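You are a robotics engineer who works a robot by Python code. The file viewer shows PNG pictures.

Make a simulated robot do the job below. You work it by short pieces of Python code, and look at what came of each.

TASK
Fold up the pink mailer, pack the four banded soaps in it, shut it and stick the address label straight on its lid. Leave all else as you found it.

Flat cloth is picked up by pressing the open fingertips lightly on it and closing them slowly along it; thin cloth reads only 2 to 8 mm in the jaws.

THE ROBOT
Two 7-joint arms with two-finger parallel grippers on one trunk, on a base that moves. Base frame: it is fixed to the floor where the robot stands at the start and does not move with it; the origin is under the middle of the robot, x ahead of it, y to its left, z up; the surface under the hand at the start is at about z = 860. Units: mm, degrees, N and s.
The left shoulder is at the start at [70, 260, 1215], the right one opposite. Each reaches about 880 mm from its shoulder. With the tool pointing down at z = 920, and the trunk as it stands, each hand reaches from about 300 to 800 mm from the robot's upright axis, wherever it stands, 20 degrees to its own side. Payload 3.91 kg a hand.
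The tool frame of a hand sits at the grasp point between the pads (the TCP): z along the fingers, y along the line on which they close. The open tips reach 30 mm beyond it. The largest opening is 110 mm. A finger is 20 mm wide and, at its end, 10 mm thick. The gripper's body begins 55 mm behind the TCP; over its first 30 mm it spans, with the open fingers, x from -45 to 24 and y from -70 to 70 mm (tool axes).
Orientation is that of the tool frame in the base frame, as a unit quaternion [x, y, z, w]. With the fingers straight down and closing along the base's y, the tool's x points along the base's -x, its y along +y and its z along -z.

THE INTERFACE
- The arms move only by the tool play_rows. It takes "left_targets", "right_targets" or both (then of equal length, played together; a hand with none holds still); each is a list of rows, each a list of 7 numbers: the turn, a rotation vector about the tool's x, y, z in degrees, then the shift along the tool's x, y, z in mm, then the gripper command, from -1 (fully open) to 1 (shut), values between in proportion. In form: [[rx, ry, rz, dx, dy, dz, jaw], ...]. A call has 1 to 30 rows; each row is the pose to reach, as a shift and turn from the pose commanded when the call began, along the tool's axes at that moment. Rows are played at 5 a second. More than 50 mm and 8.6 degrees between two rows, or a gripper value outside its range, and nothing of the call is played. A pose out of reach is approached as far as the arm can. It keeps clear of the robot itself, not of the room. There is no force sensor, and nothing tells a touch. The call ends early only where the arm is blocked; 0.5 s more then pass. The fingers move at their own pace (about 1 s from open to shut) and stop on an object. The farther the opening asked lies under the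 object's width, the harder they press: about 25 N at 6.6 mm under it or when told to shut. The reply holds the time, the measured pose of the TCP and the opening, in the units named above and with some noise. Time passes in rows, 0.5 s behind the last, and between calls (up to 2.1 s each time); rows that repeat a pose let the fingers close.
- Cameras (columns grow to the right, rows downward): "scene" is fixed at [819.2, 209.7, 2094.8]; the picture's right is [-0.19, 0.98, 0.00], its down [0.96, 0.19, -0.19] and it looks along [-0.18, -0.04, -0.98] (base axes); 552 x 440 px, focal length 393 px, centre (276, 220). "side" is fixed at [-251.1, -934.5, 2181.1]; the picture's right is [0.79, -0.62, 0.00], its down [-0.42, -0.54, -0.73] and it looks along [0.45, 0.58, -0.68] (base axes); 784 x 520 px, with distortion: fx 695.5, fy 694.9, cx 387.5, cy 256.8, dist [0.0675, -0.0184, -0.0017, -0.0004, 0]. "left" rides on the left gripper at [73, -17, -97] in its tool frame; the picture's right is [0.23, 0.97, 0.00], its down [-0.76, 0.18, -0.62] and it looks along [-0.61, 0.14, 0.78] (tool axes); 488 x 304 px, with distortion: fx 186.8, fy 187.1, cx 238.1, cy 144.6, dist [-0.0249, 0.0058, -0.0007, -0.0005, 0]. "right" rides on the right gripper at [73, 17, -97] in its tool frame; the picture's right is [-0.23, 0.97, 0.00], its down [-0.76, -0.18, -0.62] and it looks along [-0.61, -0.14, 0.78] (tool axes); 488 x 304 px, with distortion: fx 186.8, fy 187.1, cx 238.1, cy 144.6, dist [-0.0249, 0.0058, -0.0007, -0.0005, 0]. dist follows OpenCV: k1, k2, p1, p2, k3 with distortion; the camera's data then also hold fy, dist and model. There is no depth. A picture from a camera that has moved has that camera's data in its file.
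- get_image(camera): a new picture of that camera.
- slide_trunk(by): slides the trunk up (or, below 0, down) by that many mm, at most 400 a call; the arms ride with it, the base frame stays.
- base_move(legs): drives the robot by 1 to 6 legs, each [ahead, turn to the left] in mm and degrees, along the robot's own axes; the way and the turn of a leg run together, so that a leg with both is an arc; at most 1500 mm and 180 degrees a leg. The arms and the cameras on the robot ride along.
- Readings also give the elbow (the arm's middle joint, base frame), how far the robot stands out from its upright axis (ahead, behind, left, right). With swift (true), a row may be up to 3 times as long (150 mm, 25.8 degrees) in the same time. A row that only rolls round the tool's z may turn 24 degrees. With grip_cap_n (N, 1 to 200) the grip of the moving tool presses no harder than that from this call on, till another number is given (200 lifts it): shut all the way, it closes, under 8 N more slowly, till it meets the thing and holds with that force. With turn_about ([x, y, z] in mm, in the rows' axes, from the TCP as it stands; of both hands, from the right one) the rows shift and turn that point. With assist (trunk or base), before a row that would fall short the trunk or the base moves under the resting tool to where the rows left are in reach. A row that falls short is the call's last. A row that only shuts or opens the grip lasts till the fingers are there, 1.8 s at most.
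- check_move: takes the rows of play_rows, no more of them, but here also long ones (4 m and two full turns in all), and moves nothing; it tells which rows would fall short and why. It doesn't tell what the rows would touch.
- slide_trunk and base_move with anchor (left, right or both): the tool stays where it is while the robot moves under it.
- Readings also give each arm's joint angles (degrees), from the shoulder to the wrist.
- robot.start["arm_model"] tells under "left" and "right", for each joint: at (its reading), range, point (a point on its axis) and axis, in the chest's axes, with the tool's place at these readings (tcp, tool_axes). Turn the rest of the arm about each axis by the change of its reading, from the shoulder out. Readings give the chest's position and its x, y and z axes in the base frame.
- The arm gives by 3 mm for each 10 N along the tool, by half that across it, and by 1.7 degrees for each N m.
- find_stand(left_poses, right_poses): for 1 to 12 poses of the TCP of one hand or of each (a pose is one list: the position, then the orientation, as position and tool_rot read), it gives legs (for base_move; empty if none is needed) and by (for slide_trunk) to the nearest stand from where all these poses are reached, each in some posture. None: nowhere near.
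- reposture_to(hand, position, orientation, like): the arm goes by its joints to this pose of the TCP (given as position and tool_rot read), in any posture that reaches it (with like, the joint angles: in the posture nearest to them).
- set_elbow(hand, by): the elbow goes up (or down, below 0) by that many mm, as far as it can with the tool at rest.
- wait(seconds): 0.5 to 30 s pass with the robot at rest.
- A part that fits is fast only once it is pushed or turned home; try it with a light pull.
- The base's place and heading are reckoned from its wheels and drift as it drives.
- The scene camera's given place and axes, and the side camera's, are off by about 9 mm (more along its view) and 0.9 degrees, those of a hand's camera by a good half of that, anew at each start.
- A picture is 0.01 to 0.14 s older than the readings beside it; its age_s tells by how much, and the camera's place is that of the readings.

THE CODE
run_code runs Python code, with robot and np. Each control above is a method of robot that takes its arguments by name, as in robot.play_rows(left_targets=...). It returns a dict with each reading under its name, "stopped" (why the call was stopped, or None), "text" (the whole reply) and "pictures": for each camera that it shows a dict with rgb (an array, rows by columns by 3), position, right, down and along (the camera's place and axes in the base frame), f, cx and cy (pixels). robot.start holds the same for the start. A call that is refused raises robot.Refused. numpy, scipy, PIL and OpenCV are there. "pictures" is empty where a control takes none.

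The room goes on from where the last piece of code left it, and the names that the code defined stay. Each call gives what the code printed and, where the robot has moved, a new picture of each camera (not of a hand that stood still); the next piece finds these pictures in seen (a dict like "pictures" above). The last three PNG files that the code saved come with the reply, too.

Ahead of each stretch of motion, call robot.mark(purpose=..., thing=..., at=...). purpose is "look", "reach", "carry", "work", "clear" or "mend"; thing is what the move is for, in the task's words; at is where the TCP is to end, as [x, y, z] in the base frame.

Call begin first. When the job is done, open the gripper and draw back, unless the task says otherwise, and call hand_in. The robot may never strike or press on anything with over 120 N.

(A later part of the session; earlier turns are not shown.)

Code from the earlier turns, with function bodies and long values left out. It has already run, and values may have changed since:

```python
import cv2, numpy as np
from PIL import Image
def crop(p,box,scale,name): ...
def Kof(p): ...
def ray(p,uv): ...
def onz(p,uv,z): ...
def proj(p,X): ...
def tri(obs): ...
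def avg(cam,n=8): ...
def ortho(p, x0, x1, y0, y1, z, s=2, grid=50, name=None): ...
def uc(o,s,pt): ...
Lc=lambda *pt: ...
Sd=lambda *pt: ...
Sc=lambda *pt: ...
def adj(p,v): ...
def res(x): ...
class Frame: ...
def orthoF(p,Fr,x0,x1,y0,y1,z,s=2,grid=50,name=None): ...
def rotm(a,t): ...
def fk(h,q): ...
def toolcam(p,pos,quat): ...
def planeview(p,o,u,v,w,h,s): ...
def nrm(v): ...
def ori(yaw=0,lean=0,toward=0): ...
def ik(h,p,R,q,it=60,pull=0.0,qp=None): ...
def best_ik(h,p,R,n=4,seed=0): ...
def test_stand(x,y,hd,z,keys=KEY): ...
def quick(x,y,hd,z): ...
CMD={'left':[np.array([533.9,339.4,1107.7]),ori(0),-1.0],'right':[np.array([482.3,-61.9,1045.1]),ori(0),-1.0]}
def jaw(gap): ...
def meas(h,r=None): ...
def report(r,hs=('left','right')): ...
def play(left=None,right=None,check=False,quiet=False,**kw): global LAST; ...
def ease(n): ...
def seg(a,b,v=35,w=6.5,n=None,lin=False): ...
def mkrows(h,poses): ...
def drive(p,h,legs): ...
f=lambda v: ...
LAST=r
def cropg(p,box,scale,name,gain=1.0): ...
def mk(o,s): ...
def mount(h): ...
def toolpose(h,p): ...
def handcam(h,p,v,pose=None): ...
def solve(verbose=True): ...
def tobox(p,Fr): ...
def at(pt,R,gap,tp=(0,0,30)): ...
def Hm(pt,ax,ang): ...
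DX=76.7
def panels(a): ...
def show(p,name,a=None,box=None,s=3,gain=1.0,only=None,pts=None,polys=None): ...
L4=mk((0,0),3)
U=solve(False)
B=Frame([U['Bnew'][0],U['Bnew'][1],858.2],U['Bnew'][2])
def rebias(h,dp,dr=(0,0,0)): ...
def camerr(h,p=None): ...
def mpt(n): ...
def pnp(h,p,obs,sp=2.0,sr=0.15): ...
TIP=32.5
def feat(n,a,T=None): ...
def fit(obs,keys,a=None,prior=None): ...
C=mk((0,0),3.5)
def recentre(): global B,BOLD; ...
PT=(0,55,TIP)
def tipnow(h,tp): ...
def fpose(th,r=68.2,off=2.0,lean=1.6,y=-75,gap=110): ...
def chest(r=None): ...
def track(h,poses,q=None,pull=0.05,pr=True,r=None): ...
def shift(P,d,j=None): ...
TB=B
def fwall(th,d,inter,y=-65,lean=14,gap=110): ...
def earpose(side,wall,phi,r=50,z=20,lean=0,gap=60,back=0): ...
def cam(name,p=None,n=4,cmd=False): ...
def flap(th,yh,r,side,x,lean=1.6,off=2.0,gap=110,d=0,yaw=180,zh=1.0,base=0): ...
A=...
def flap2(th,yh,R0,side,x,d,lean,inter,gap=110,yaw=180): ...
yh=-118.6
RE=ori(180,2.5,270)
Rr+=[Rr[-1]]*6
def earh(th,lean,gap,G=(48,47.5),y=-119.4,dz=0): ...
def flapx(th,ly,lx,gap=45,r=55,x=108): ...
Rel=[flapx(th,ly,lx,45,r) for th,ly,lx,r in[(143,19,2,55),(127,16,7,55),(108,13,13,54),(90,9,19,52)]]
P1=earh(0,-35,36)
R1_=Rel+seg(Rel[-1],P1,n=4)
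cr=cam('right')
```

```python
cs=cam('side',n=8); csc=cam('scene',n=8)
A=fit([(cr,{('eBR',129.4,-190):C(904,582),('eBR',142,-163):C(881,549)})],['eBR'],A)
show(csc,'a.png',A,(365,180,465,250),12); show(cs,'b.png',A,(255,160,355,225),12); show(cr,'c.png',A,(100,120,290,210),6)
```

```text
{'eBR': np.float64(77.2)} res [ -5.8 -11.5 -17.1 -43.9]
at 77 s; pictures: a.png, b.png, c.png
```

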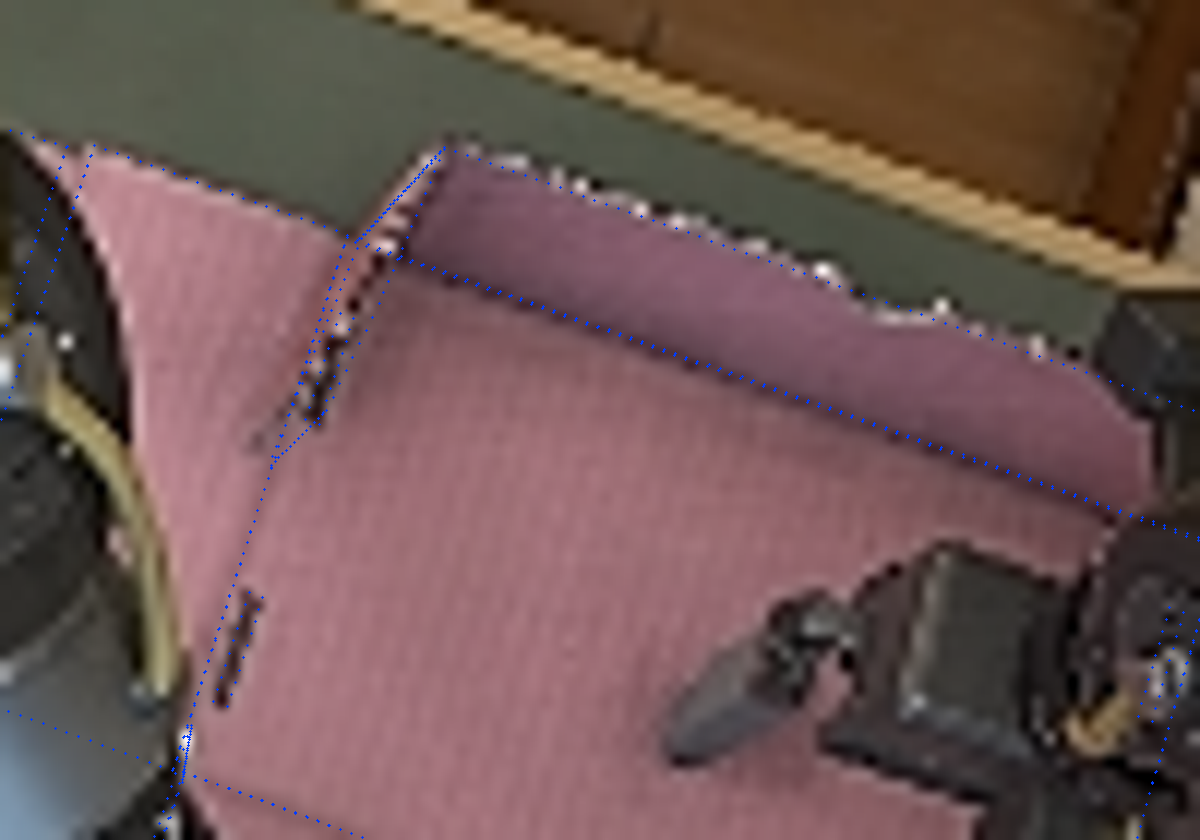

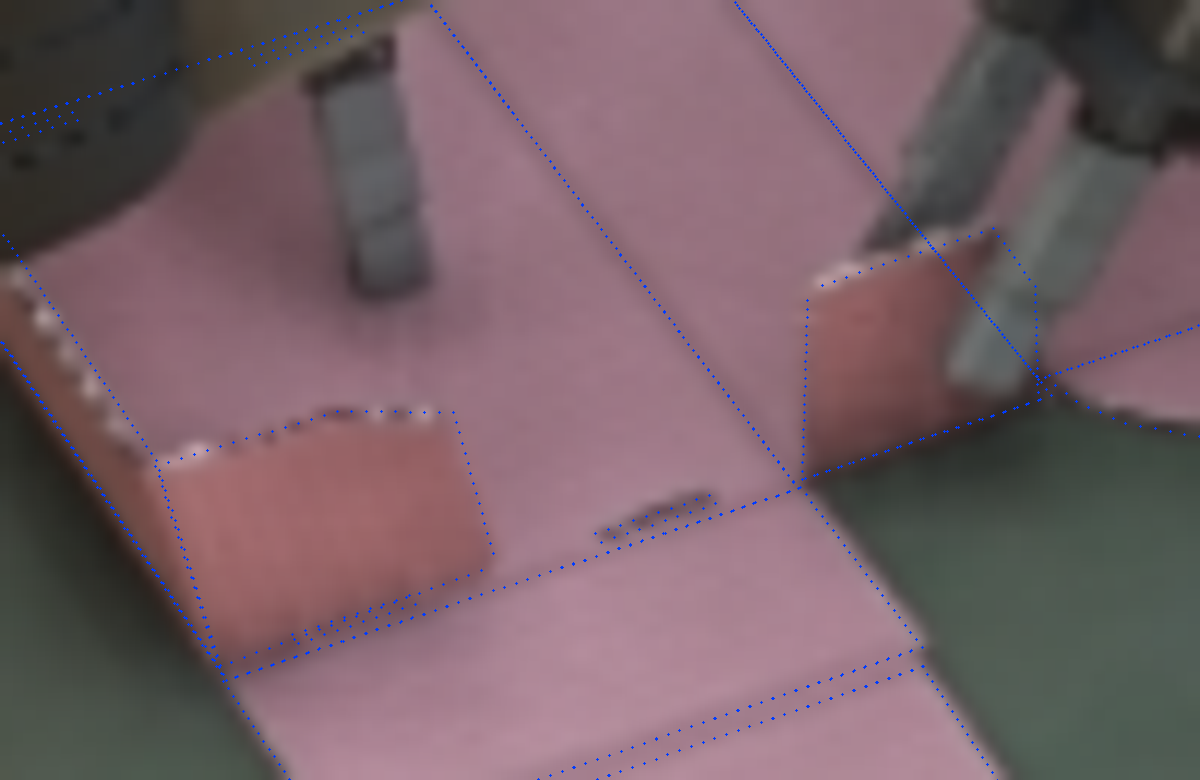

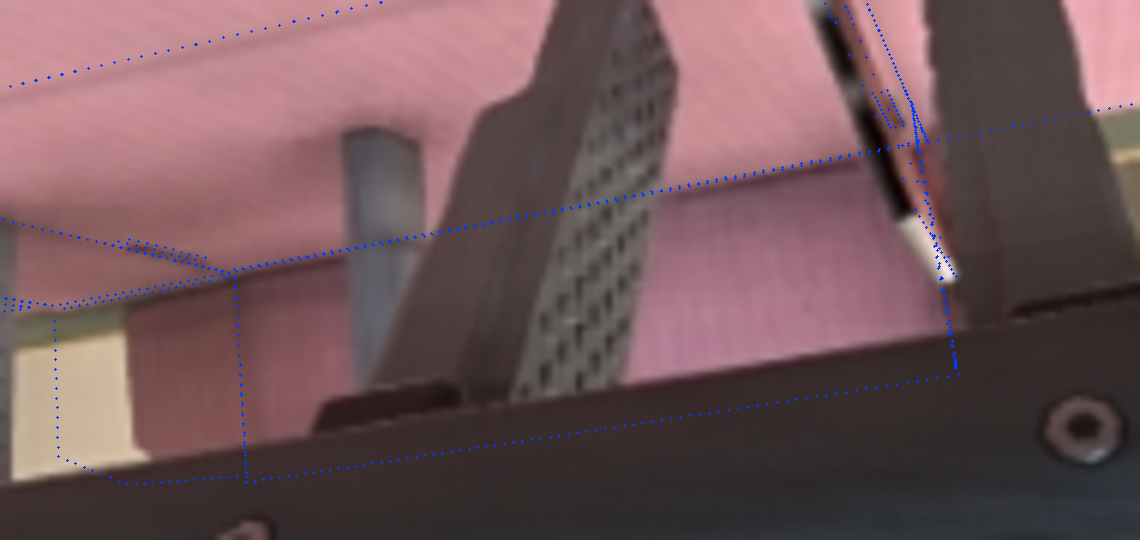

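```python
A.update(eBR=90,eFR=83,eFL=-17)
Y=-118.7
Cl=[earh(0,-35,18,y=Y),earh(0,-35,-1,y=Y),earh(0,-35,-1,y=Y),earh(0,-35,-1,y=Y)]
robot.mark(purpose='work',thing='pink mailer back wall',at=earh(91,33,-1,y=Y)[0].tolist())
r=play(right=Cl,grip_cap_n=12)
Up=[earh(91*s,-35+68*s,-1,y=Y) for s in ease(15)]
r=play(right=Up); camerr('right')
A['back']=91
cr=cam('right'); show(cr,'b.png',A,(0,0,400,230),3.5); show(cam('side'),'a.png',A,(225,90,385,260),7); show(cam('left'),'c.png',A,(0,0,488,220),3,1.3)
```

```text
t 79.6 stopped None chest z 1331.3
left box [17.54 60.88 36.6 ] err [ 0.57 -1.93  8.18] rot [ 0.01 -0.25  0.13] gap 109.7 
    q [84.7, 6.0, -120.2, 83.8, -56.2, -5.3, 138.9] elbow [-145.  200.  421.]
right box [ 132.97 -120.14   61.3 ] err [ 0.45 -1.44  0.42] rot [ 0.19  0.07 -0.27] gap 2.4 
    q [84.5, 7.3, -130.8, 53.9, -56.4, 53.1, -8.0] elbow [ 129. -286.  416.]
t 83.1 stopped None chest z 1332.3
left box [15.73 61.38 34.8 ] err [-1.24 -1.43  6.38] rot [-0.07 -0.27 -0.68] gap 109.7 
    q [84.5, 5.9, -120.4, 83.6, -55.9, -5.1, 138.0] elbow [-146.  199.  422.]
right box [  18.07 -119.96   63.9 ] err [-1.91 -1.26  4.08] rot [-0.14 -0.61 -0.09] gap 2.8 
    q [89.0, -16.3, -135.1, 108.7, -79.7, -28.0, 71.7] elbow [  38. -164.  448.]
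right camerr [-1.14 -2.09  4.12] [-0.12 -0.51 -0.13]
at 83 s; pictures: scene, right, side, b.png, a.png, c.png
```

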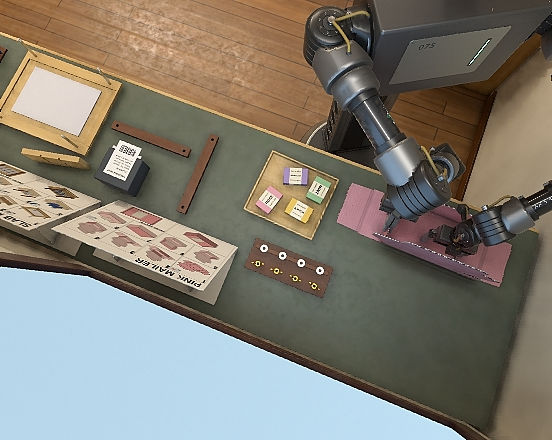

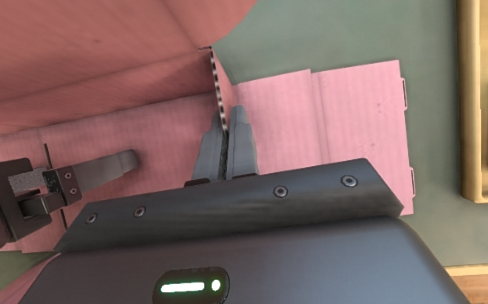

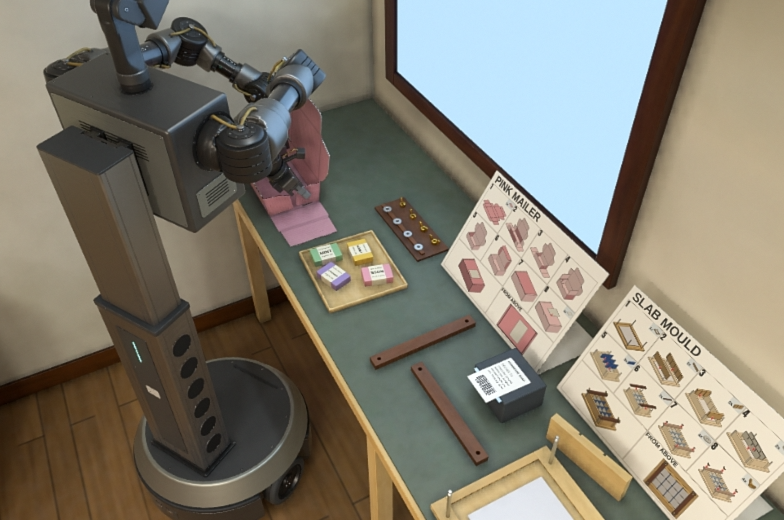

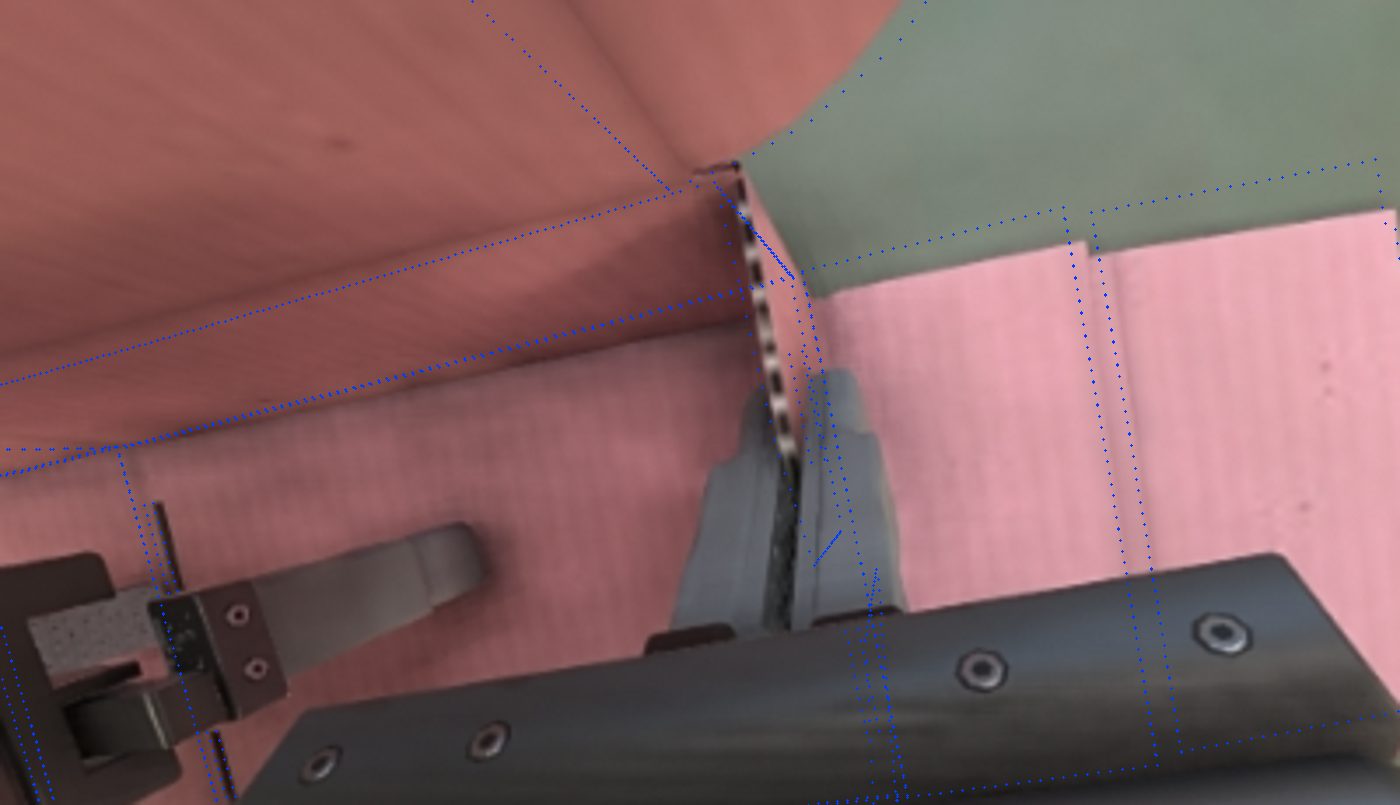

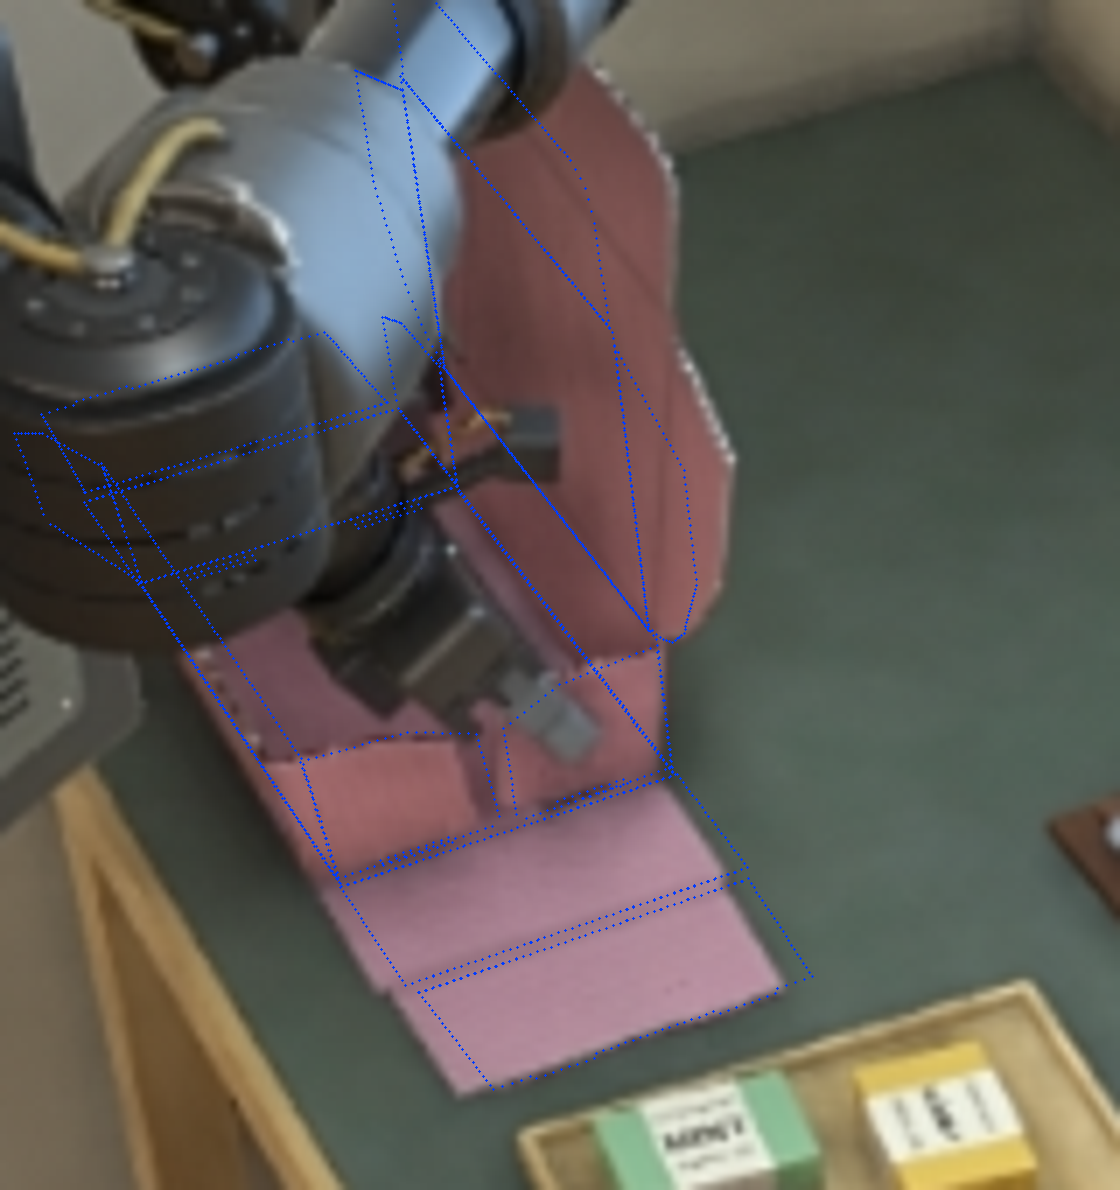

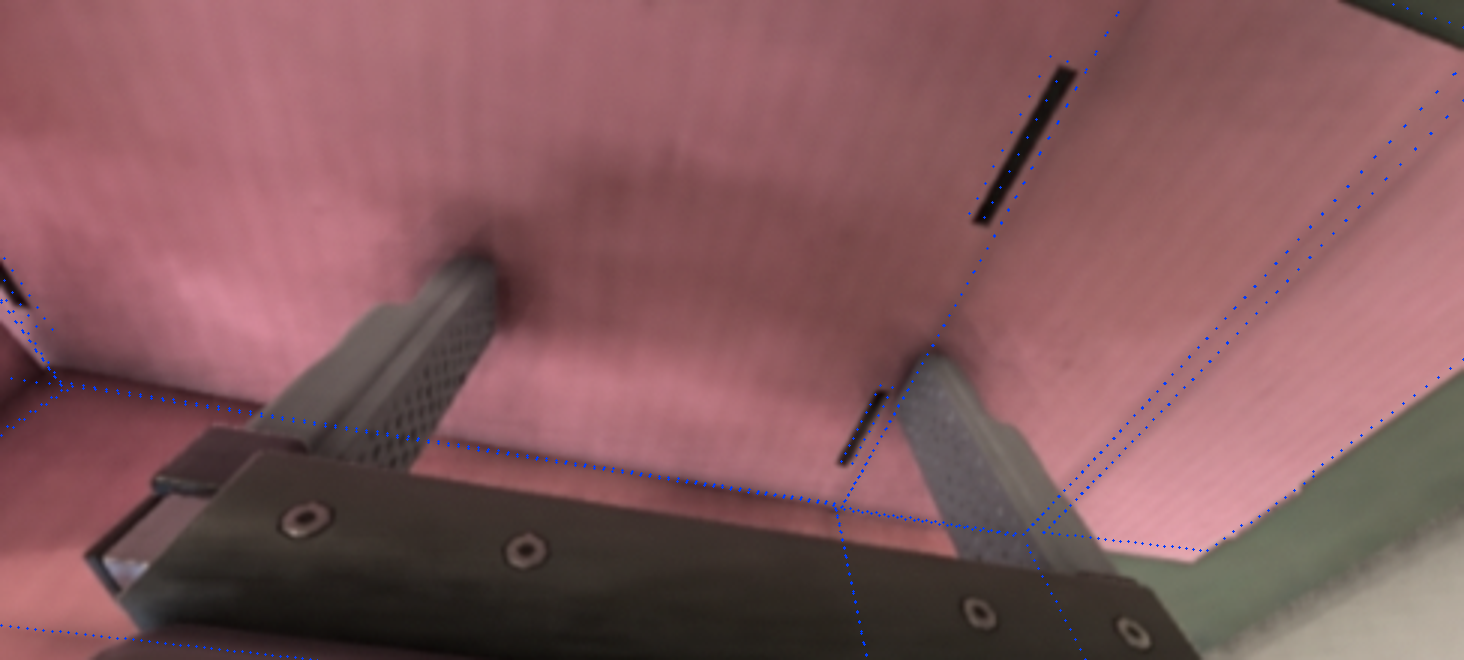

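```python
S7=mk((225,90),7); cs=cam('side',n=8); cl=cam('left')
A=fit([(cr,{'iRB':C(1395,209),('oR',77.3,-191.8):C(1086,241),'sLB':C(168,546),'hR':C(693,172)}),(cl,dict(sLF=L4(1025,146),sLB=L4(862,428),iLB=L4(1195,562))),(cs,{'iRF':S7(460,1095),'iRB':S7(783,988),'dR':S7(735,460),'lidRF':S7(677,340)})],['x','y','yaw','back','lid'],{**A,'back':85,'lid':-3})
show(cr,'b.png',A,(0,0,430,230),3.3); show(cs,'a.png',A,(225,90,385,260),7); show(cam('scene',n=8),'c.png',A,(325,170,525,300),6)
```

```text
{'x': np.float64(-4.0), 'y': np.float64(-0.3), 'yaw': np.float64(-2.0), 'back': np.float64(82.8), 'lid': np.float64(-1.1)} res [-0.5  0.3 -1.5  1.2 -0.9  0.3 -1.4  0.2 -2.2 -0.6 -0.9 -0.9 -1.8 -1.5 -0.   0.2  0.4  0.2 -0.2  0.8 -0.1 -2.6]
at 83 s; pictures: b.png, a.png, c.png
```

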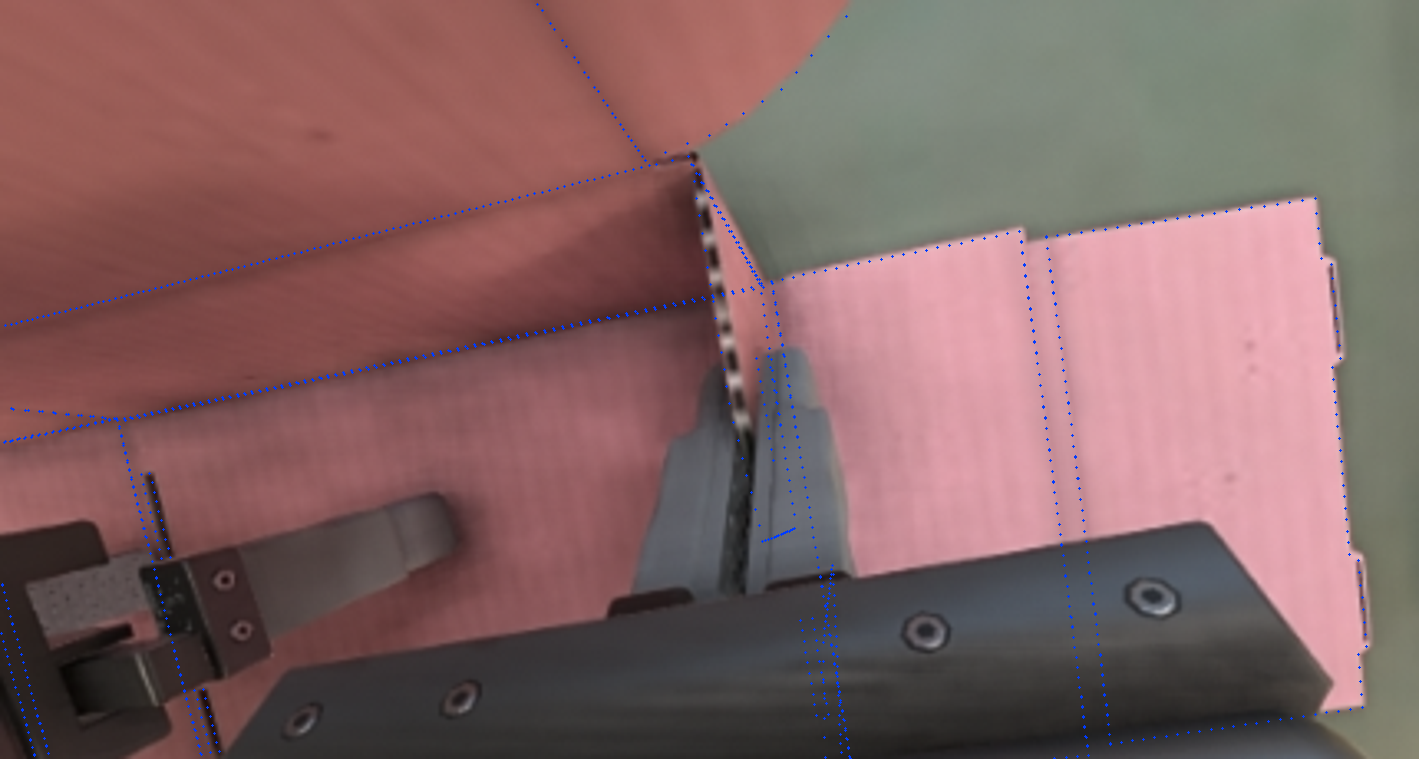

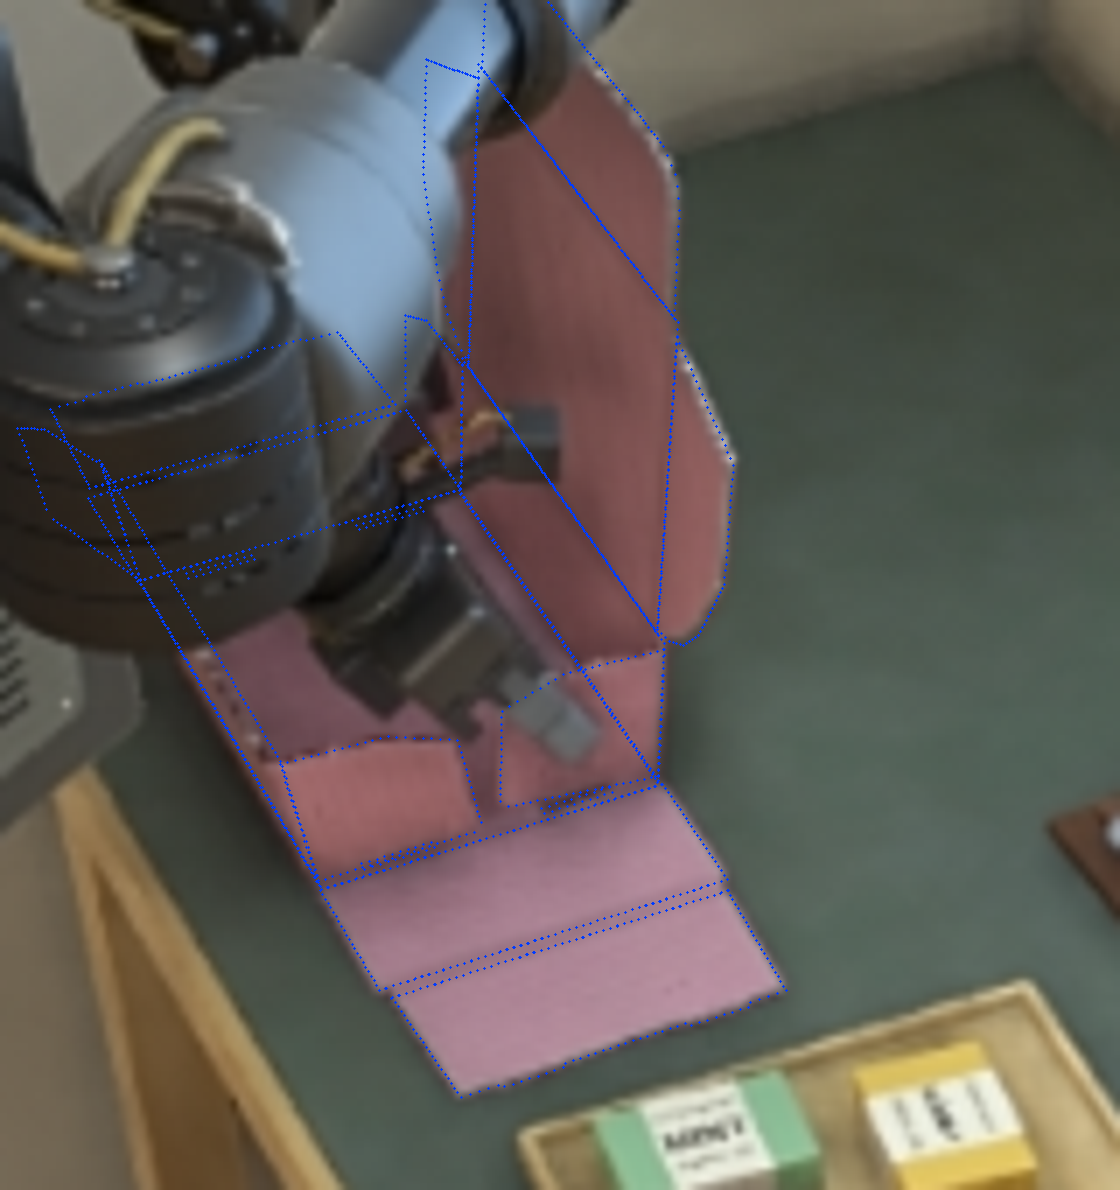

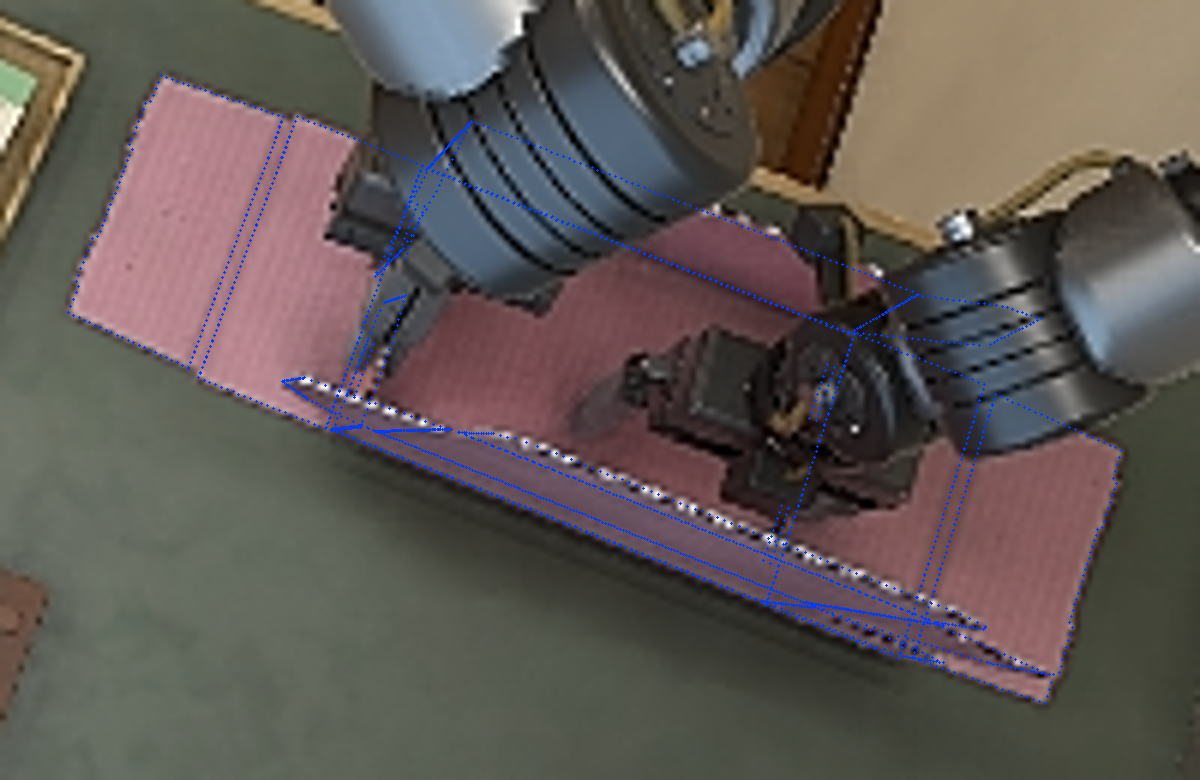

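```python
recentre()
def about(P,pt,ax,ang,j=None):
    Q=rotm(B.v(ax),np.radians(ang)); c=B.w(pt)
    return (c+Q@(P[0]-c),Q@P[1],P[2] if j is None else j)
P0=tuple(CMD['right'])
Rr=[about(P0,(DX,-119,1),(0,-1,0),8.0*s) for s in ease(4)]
track('right',Rr); play(right=Rr,check=True)
robot.mark(purpose='work',thing='pink mailer back wall',at=Rr[-1][0].tolist())
r=play(right=Rr,grip_cap_n=200); camerr('right')
A['back']=90.5
cr=cam('right'); show(cr,'b.png',A,(0,0,430,230),3.3); show(cam('side'),'a.png',A,(225,90,385,260),7); show(cam('left'),'c.png',A,(0,0,488,220),3,1.3)
```

```text
right maxerr 5.1 min margin [82.  0.  6. 37.  0. 86. 93.] end q [  86.  -23. -141.  105.  -84.  -29.   79.] elbow [   8. -139.  426.] max elbow y -139
every row is in reach
t 84.3 stopped None chest z 1328.7
left box [17.65 62.39 34.8 ] err [-1.09 -1.45  6.38] rot [-0.07 -0.27 -0.57] gap 109.7 
    q [85.0, 6.1, -120.1, 84.1, -56.3, -5.0, 138.4] elbow [-149.  197.  420.]
right box [  20.22 -119.2    57.4 ] err [-0.1  -1.74  4.93] rot [ 0.01  1.05 -0.31] gap 2.2 
    q [87.5, -23.3, -139.9, 107.3, -84.0, -27.3, 80.4] elbow [  10. -136.  433.]
right camerr [ 0.16 -1.83  5.38] [-0.03  1.05 -0.31]
at 84 s; pictures: scene, right, side, b.png, a.png, c.png
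```

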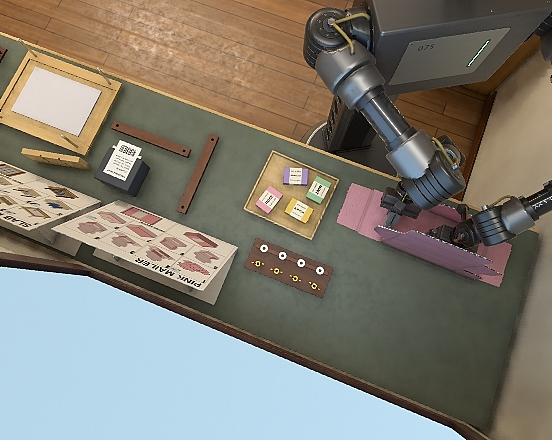

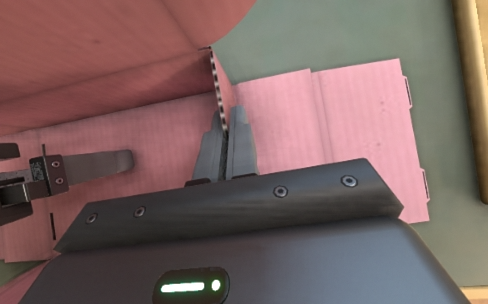

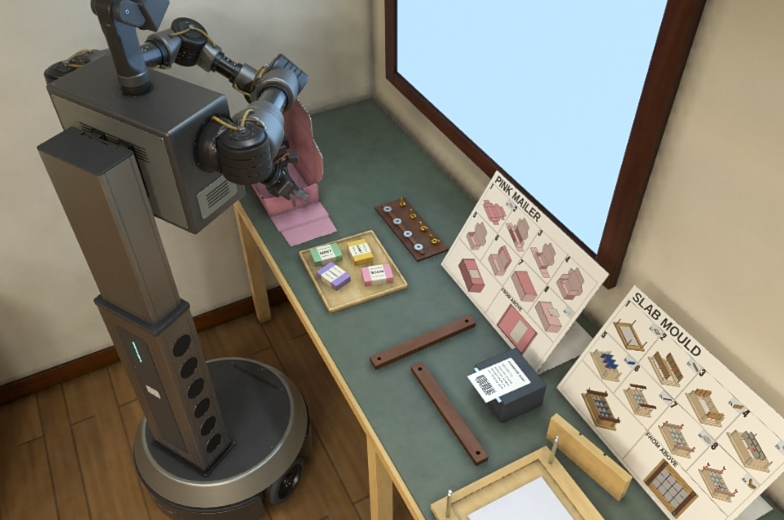

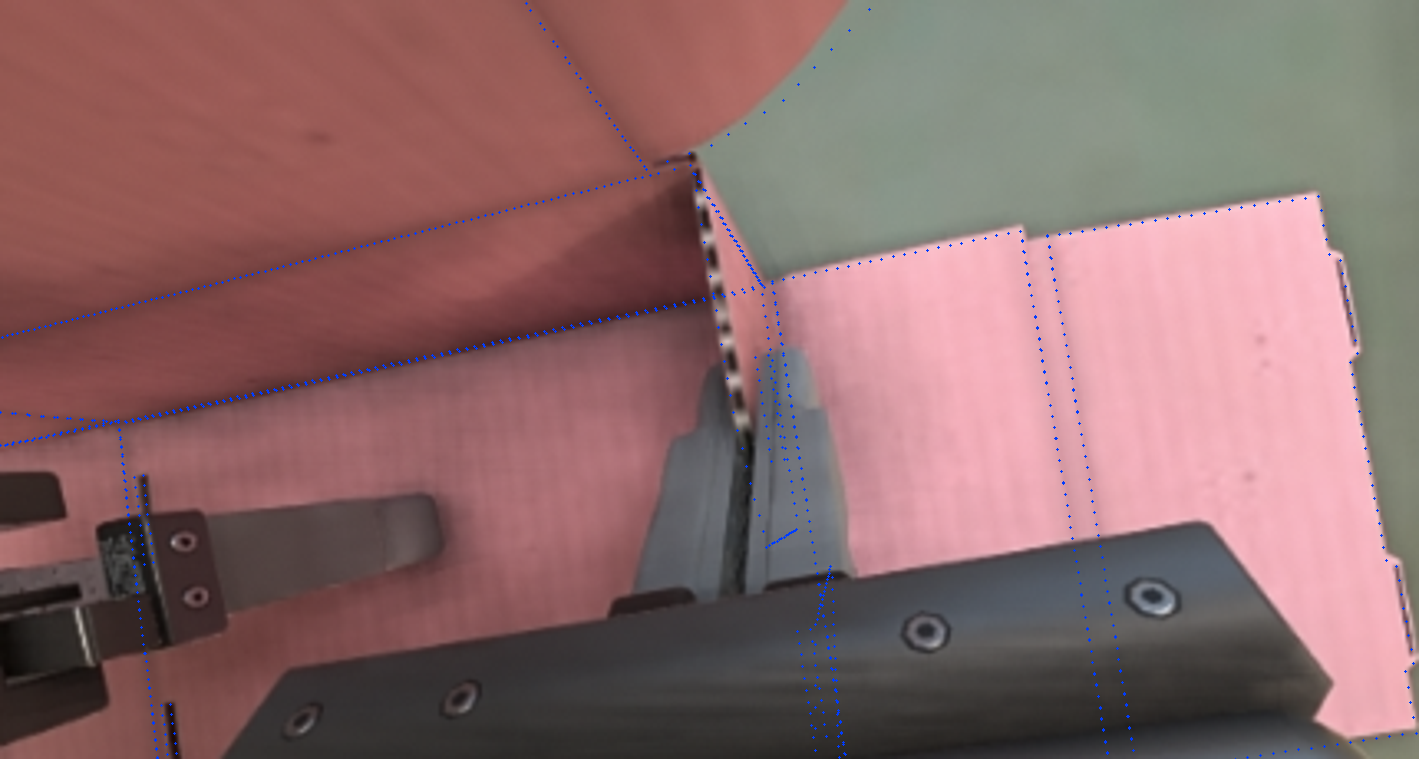

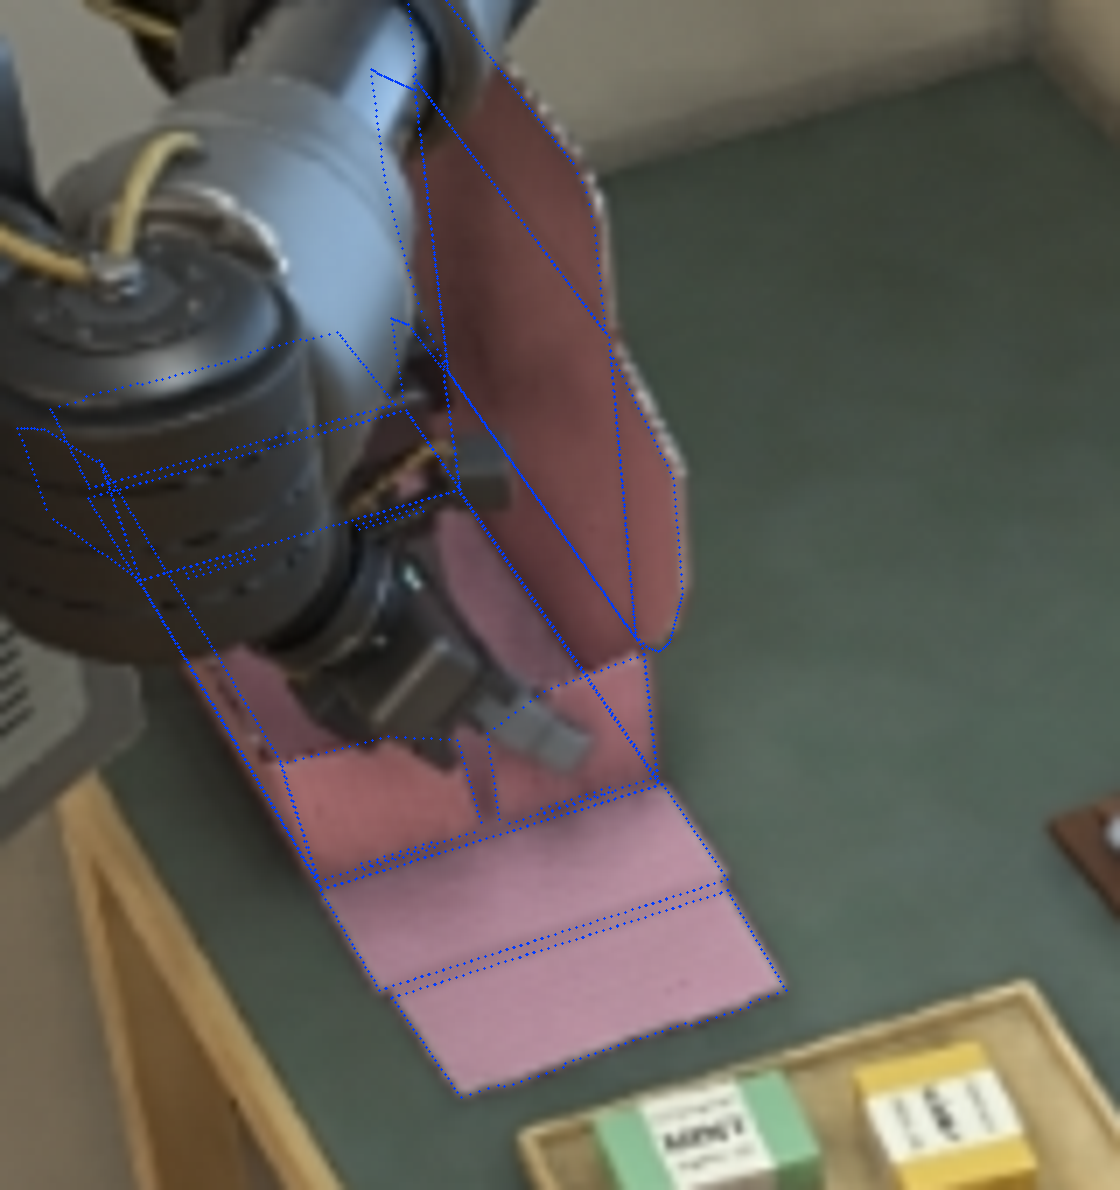

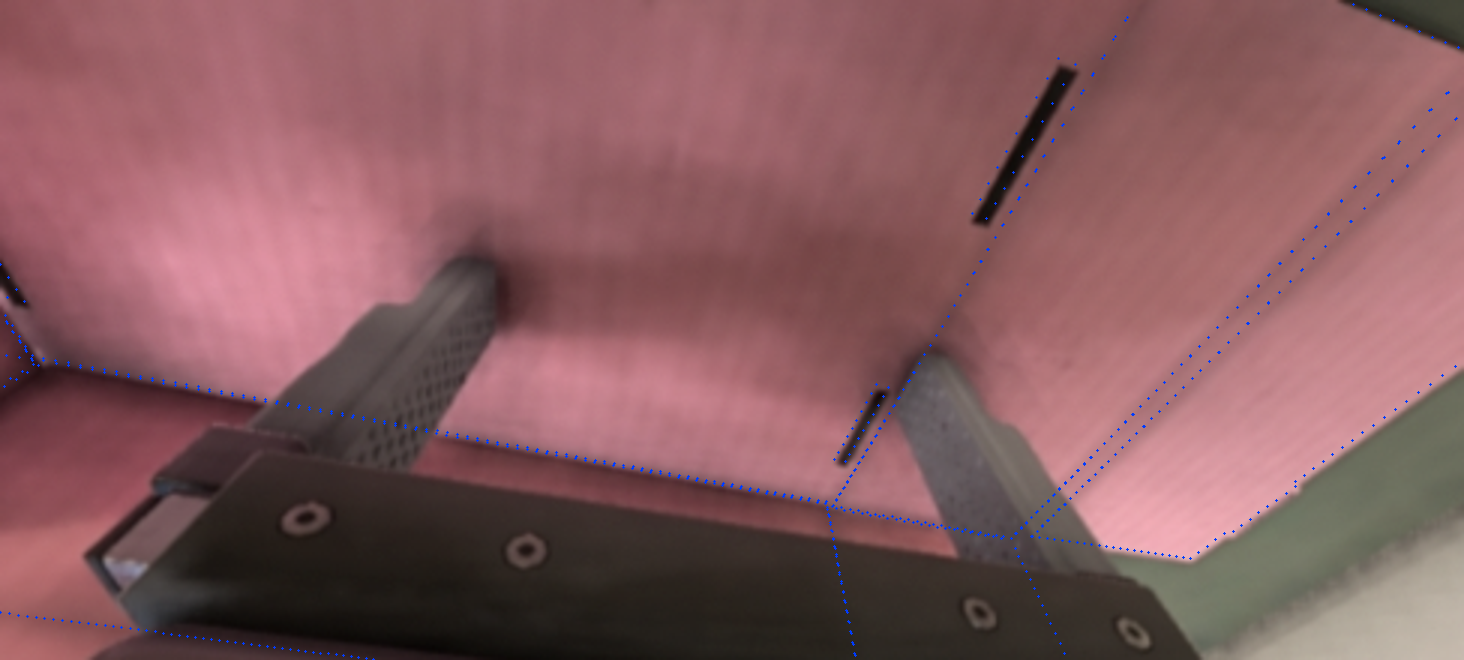

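```python
A['back']=89.3; A['lid']=0
def boxpts(lo,hi,st=6):
    ax=[np.linspace(a,b,max(2,int(np.ceil(abs(b-a)/st))+1)) for a,b in zip(lo,hi)]
    G=np.stack(np.meshgrid(*ax,indexing='ij'),-1); m=np.zeros(G.shape[:3],bool); m[[0,-1]]=m[:,[0,-1]]=m[:,:,[0,-1]]=True
    return G[m]
def sph(c,r,n=250):
    i=np.arange(n)+.5; ph=np.arccos(1-2*i/n); th=np.pi*(1+5**.5)*i
    return np.array(c)+r*np.c_[np.cos(th)*np.sin(ph),np.sin(th)*np.sin(ph),np.cos(ph)]
_G={}
def gparts(h,gap):
    if h not in _G:
        t,M=mount(h); t=t+U[h][:3]
        a=np.linspace(0,2*np.pi,30)
        _G[h]=dict(body=boxpts((-24,-62,-108),(24,62,-57)),motor=boxpts((-45,-30,-112),(-24,30,-60)),
            neck=np.concatenate([np.c_[38*np.cos(a),38*np.sin(a),np.full(30,z)] for z in(-112,-125,-138,-150)]),wrist=sph((0,0,-190),56),
            cam=np.r_[t+boxpts((-17,-17,-27),(17,17,0))@M,np.linspace([35,t[1]/2,-130],t-14*M[2],8)])
    d=dict(_G[h])
    for s,n in((1,'f+'),(-1,'f-')):
        d[n]=np.r_[boxpts((-10,gap/2,5),(10,gap/2+9,TIP),3),boxpts((-10,gap/2,-50),(10,gap/2+14,5),3)]*[1,s,1]
        d['c'+n[1]]=boxpts((-13,gap/2+1,-70),(13,gap/2+17,-48))*[1,s,1]
    return d
def gpts(h,P,gap=None):
    gap=(1-P[2])*55 if gap is None else gap
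    return {k:B.l(P[0]+v@P[1].T) for k,v in gparts(h,max(gap,0)).items()}
def polydist(Q,poly):
    """signed distance of 2-d points to a polygon (negative inside)"""
    a=poly; b=np.roll(poly,-1,0); d=b-a
    t=np.clip(((Q[:,None]-a)*d).sum(-1)/(d*d).sum(-1),0,1); dist=np.linalg.norm(Q[:,None]-a-t[...,None]*d,axis=-1).min(1)
    cond=((a[:,1]>Q[:,None,1])!=(b[:,1]>Q[:,None,1]))&(Q[:,None,0]<d[:,0]*(Q[:,None,1]-a[:,1])/np.where(d[:,1]==0,1e-9,d[:,1])+a[:,0])
    return np.where(cond.sum(1)%2==1,-dist,dist)
FLAT={n:P[:,:2] for n,P in panels({})[1].items() if not n.startswith('slot')}
def inpanel(X,T): return (X-T[:3,3])@T[:3,:3]
def clear(h,P,a,lim=8,skip=(),gap=None):
    T=panels(a)[0]; out=[]
    for k,Xs in gpts(h,P,gap).items():
        for n,poly in FLAT.items():
            if (k,n) in skip or n in skip: continue
            Q=inpanel(Xs,T[n]); m=np.abs(Q[:,2]-0.3)<lim+2
            if m.any():
                d=np.hypot(np.maximum(polydist(Q[m,:2],poly),0),np.maximum(np.abs(Q[m,2]-0.3)-1.2,0)).min()
                if d<lim: out.append(f'{k}/{n}:{d:.0f}')
        if Xs[:,2].min()<lim and k[0]!='f': out.append(f'{k}/table:{Xs[:,2].min():.0f}')
    return out
def wallgap(o): # from track(): least distance of J4, J5, J6 to the room wall, less their radii
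    return [round(380-max(TB.l(B.w(x[2][i]))[1] for x in o)-rr) for i,rr in((3,75),(4,62),(5,58))]
def drawg(p,name,box,s,hs=('left','right')):
    im=show(p,None,None,box,s)
    for h in hs:
        pm,Rm=meas(h)
        for k,Xs in gpts(h,(pm,Rm,0),LAST[h+'_finger_gap']).items():
            uv=((proj(p,Xs)+.5-box[:2])*s-.5).astype(np.float32); cv2.polylines(im,[cv2.convexHull(uv).astype(np.int32)],True,(255,255,0),1)
    Image.fromarray(im).save(name)
drawg(cam('side',n=8),'a.png',(245,130,335,215),12,('right',)); drawg(cam('scene',n=8),'b.png',(370,170,500,260),9)
print(clear('right',(*meas('right'),0),A,gap=2.5),clear('left',(*meas('left'),-1),A))
```

```text
['motor/eFR:4', 'f+/eBR:0', 'f-/eBR:0'] ['f+/base:0', 'f+/oL:0', 'f-/base:0']
at 84 s; pictures: a.png, b.png
```

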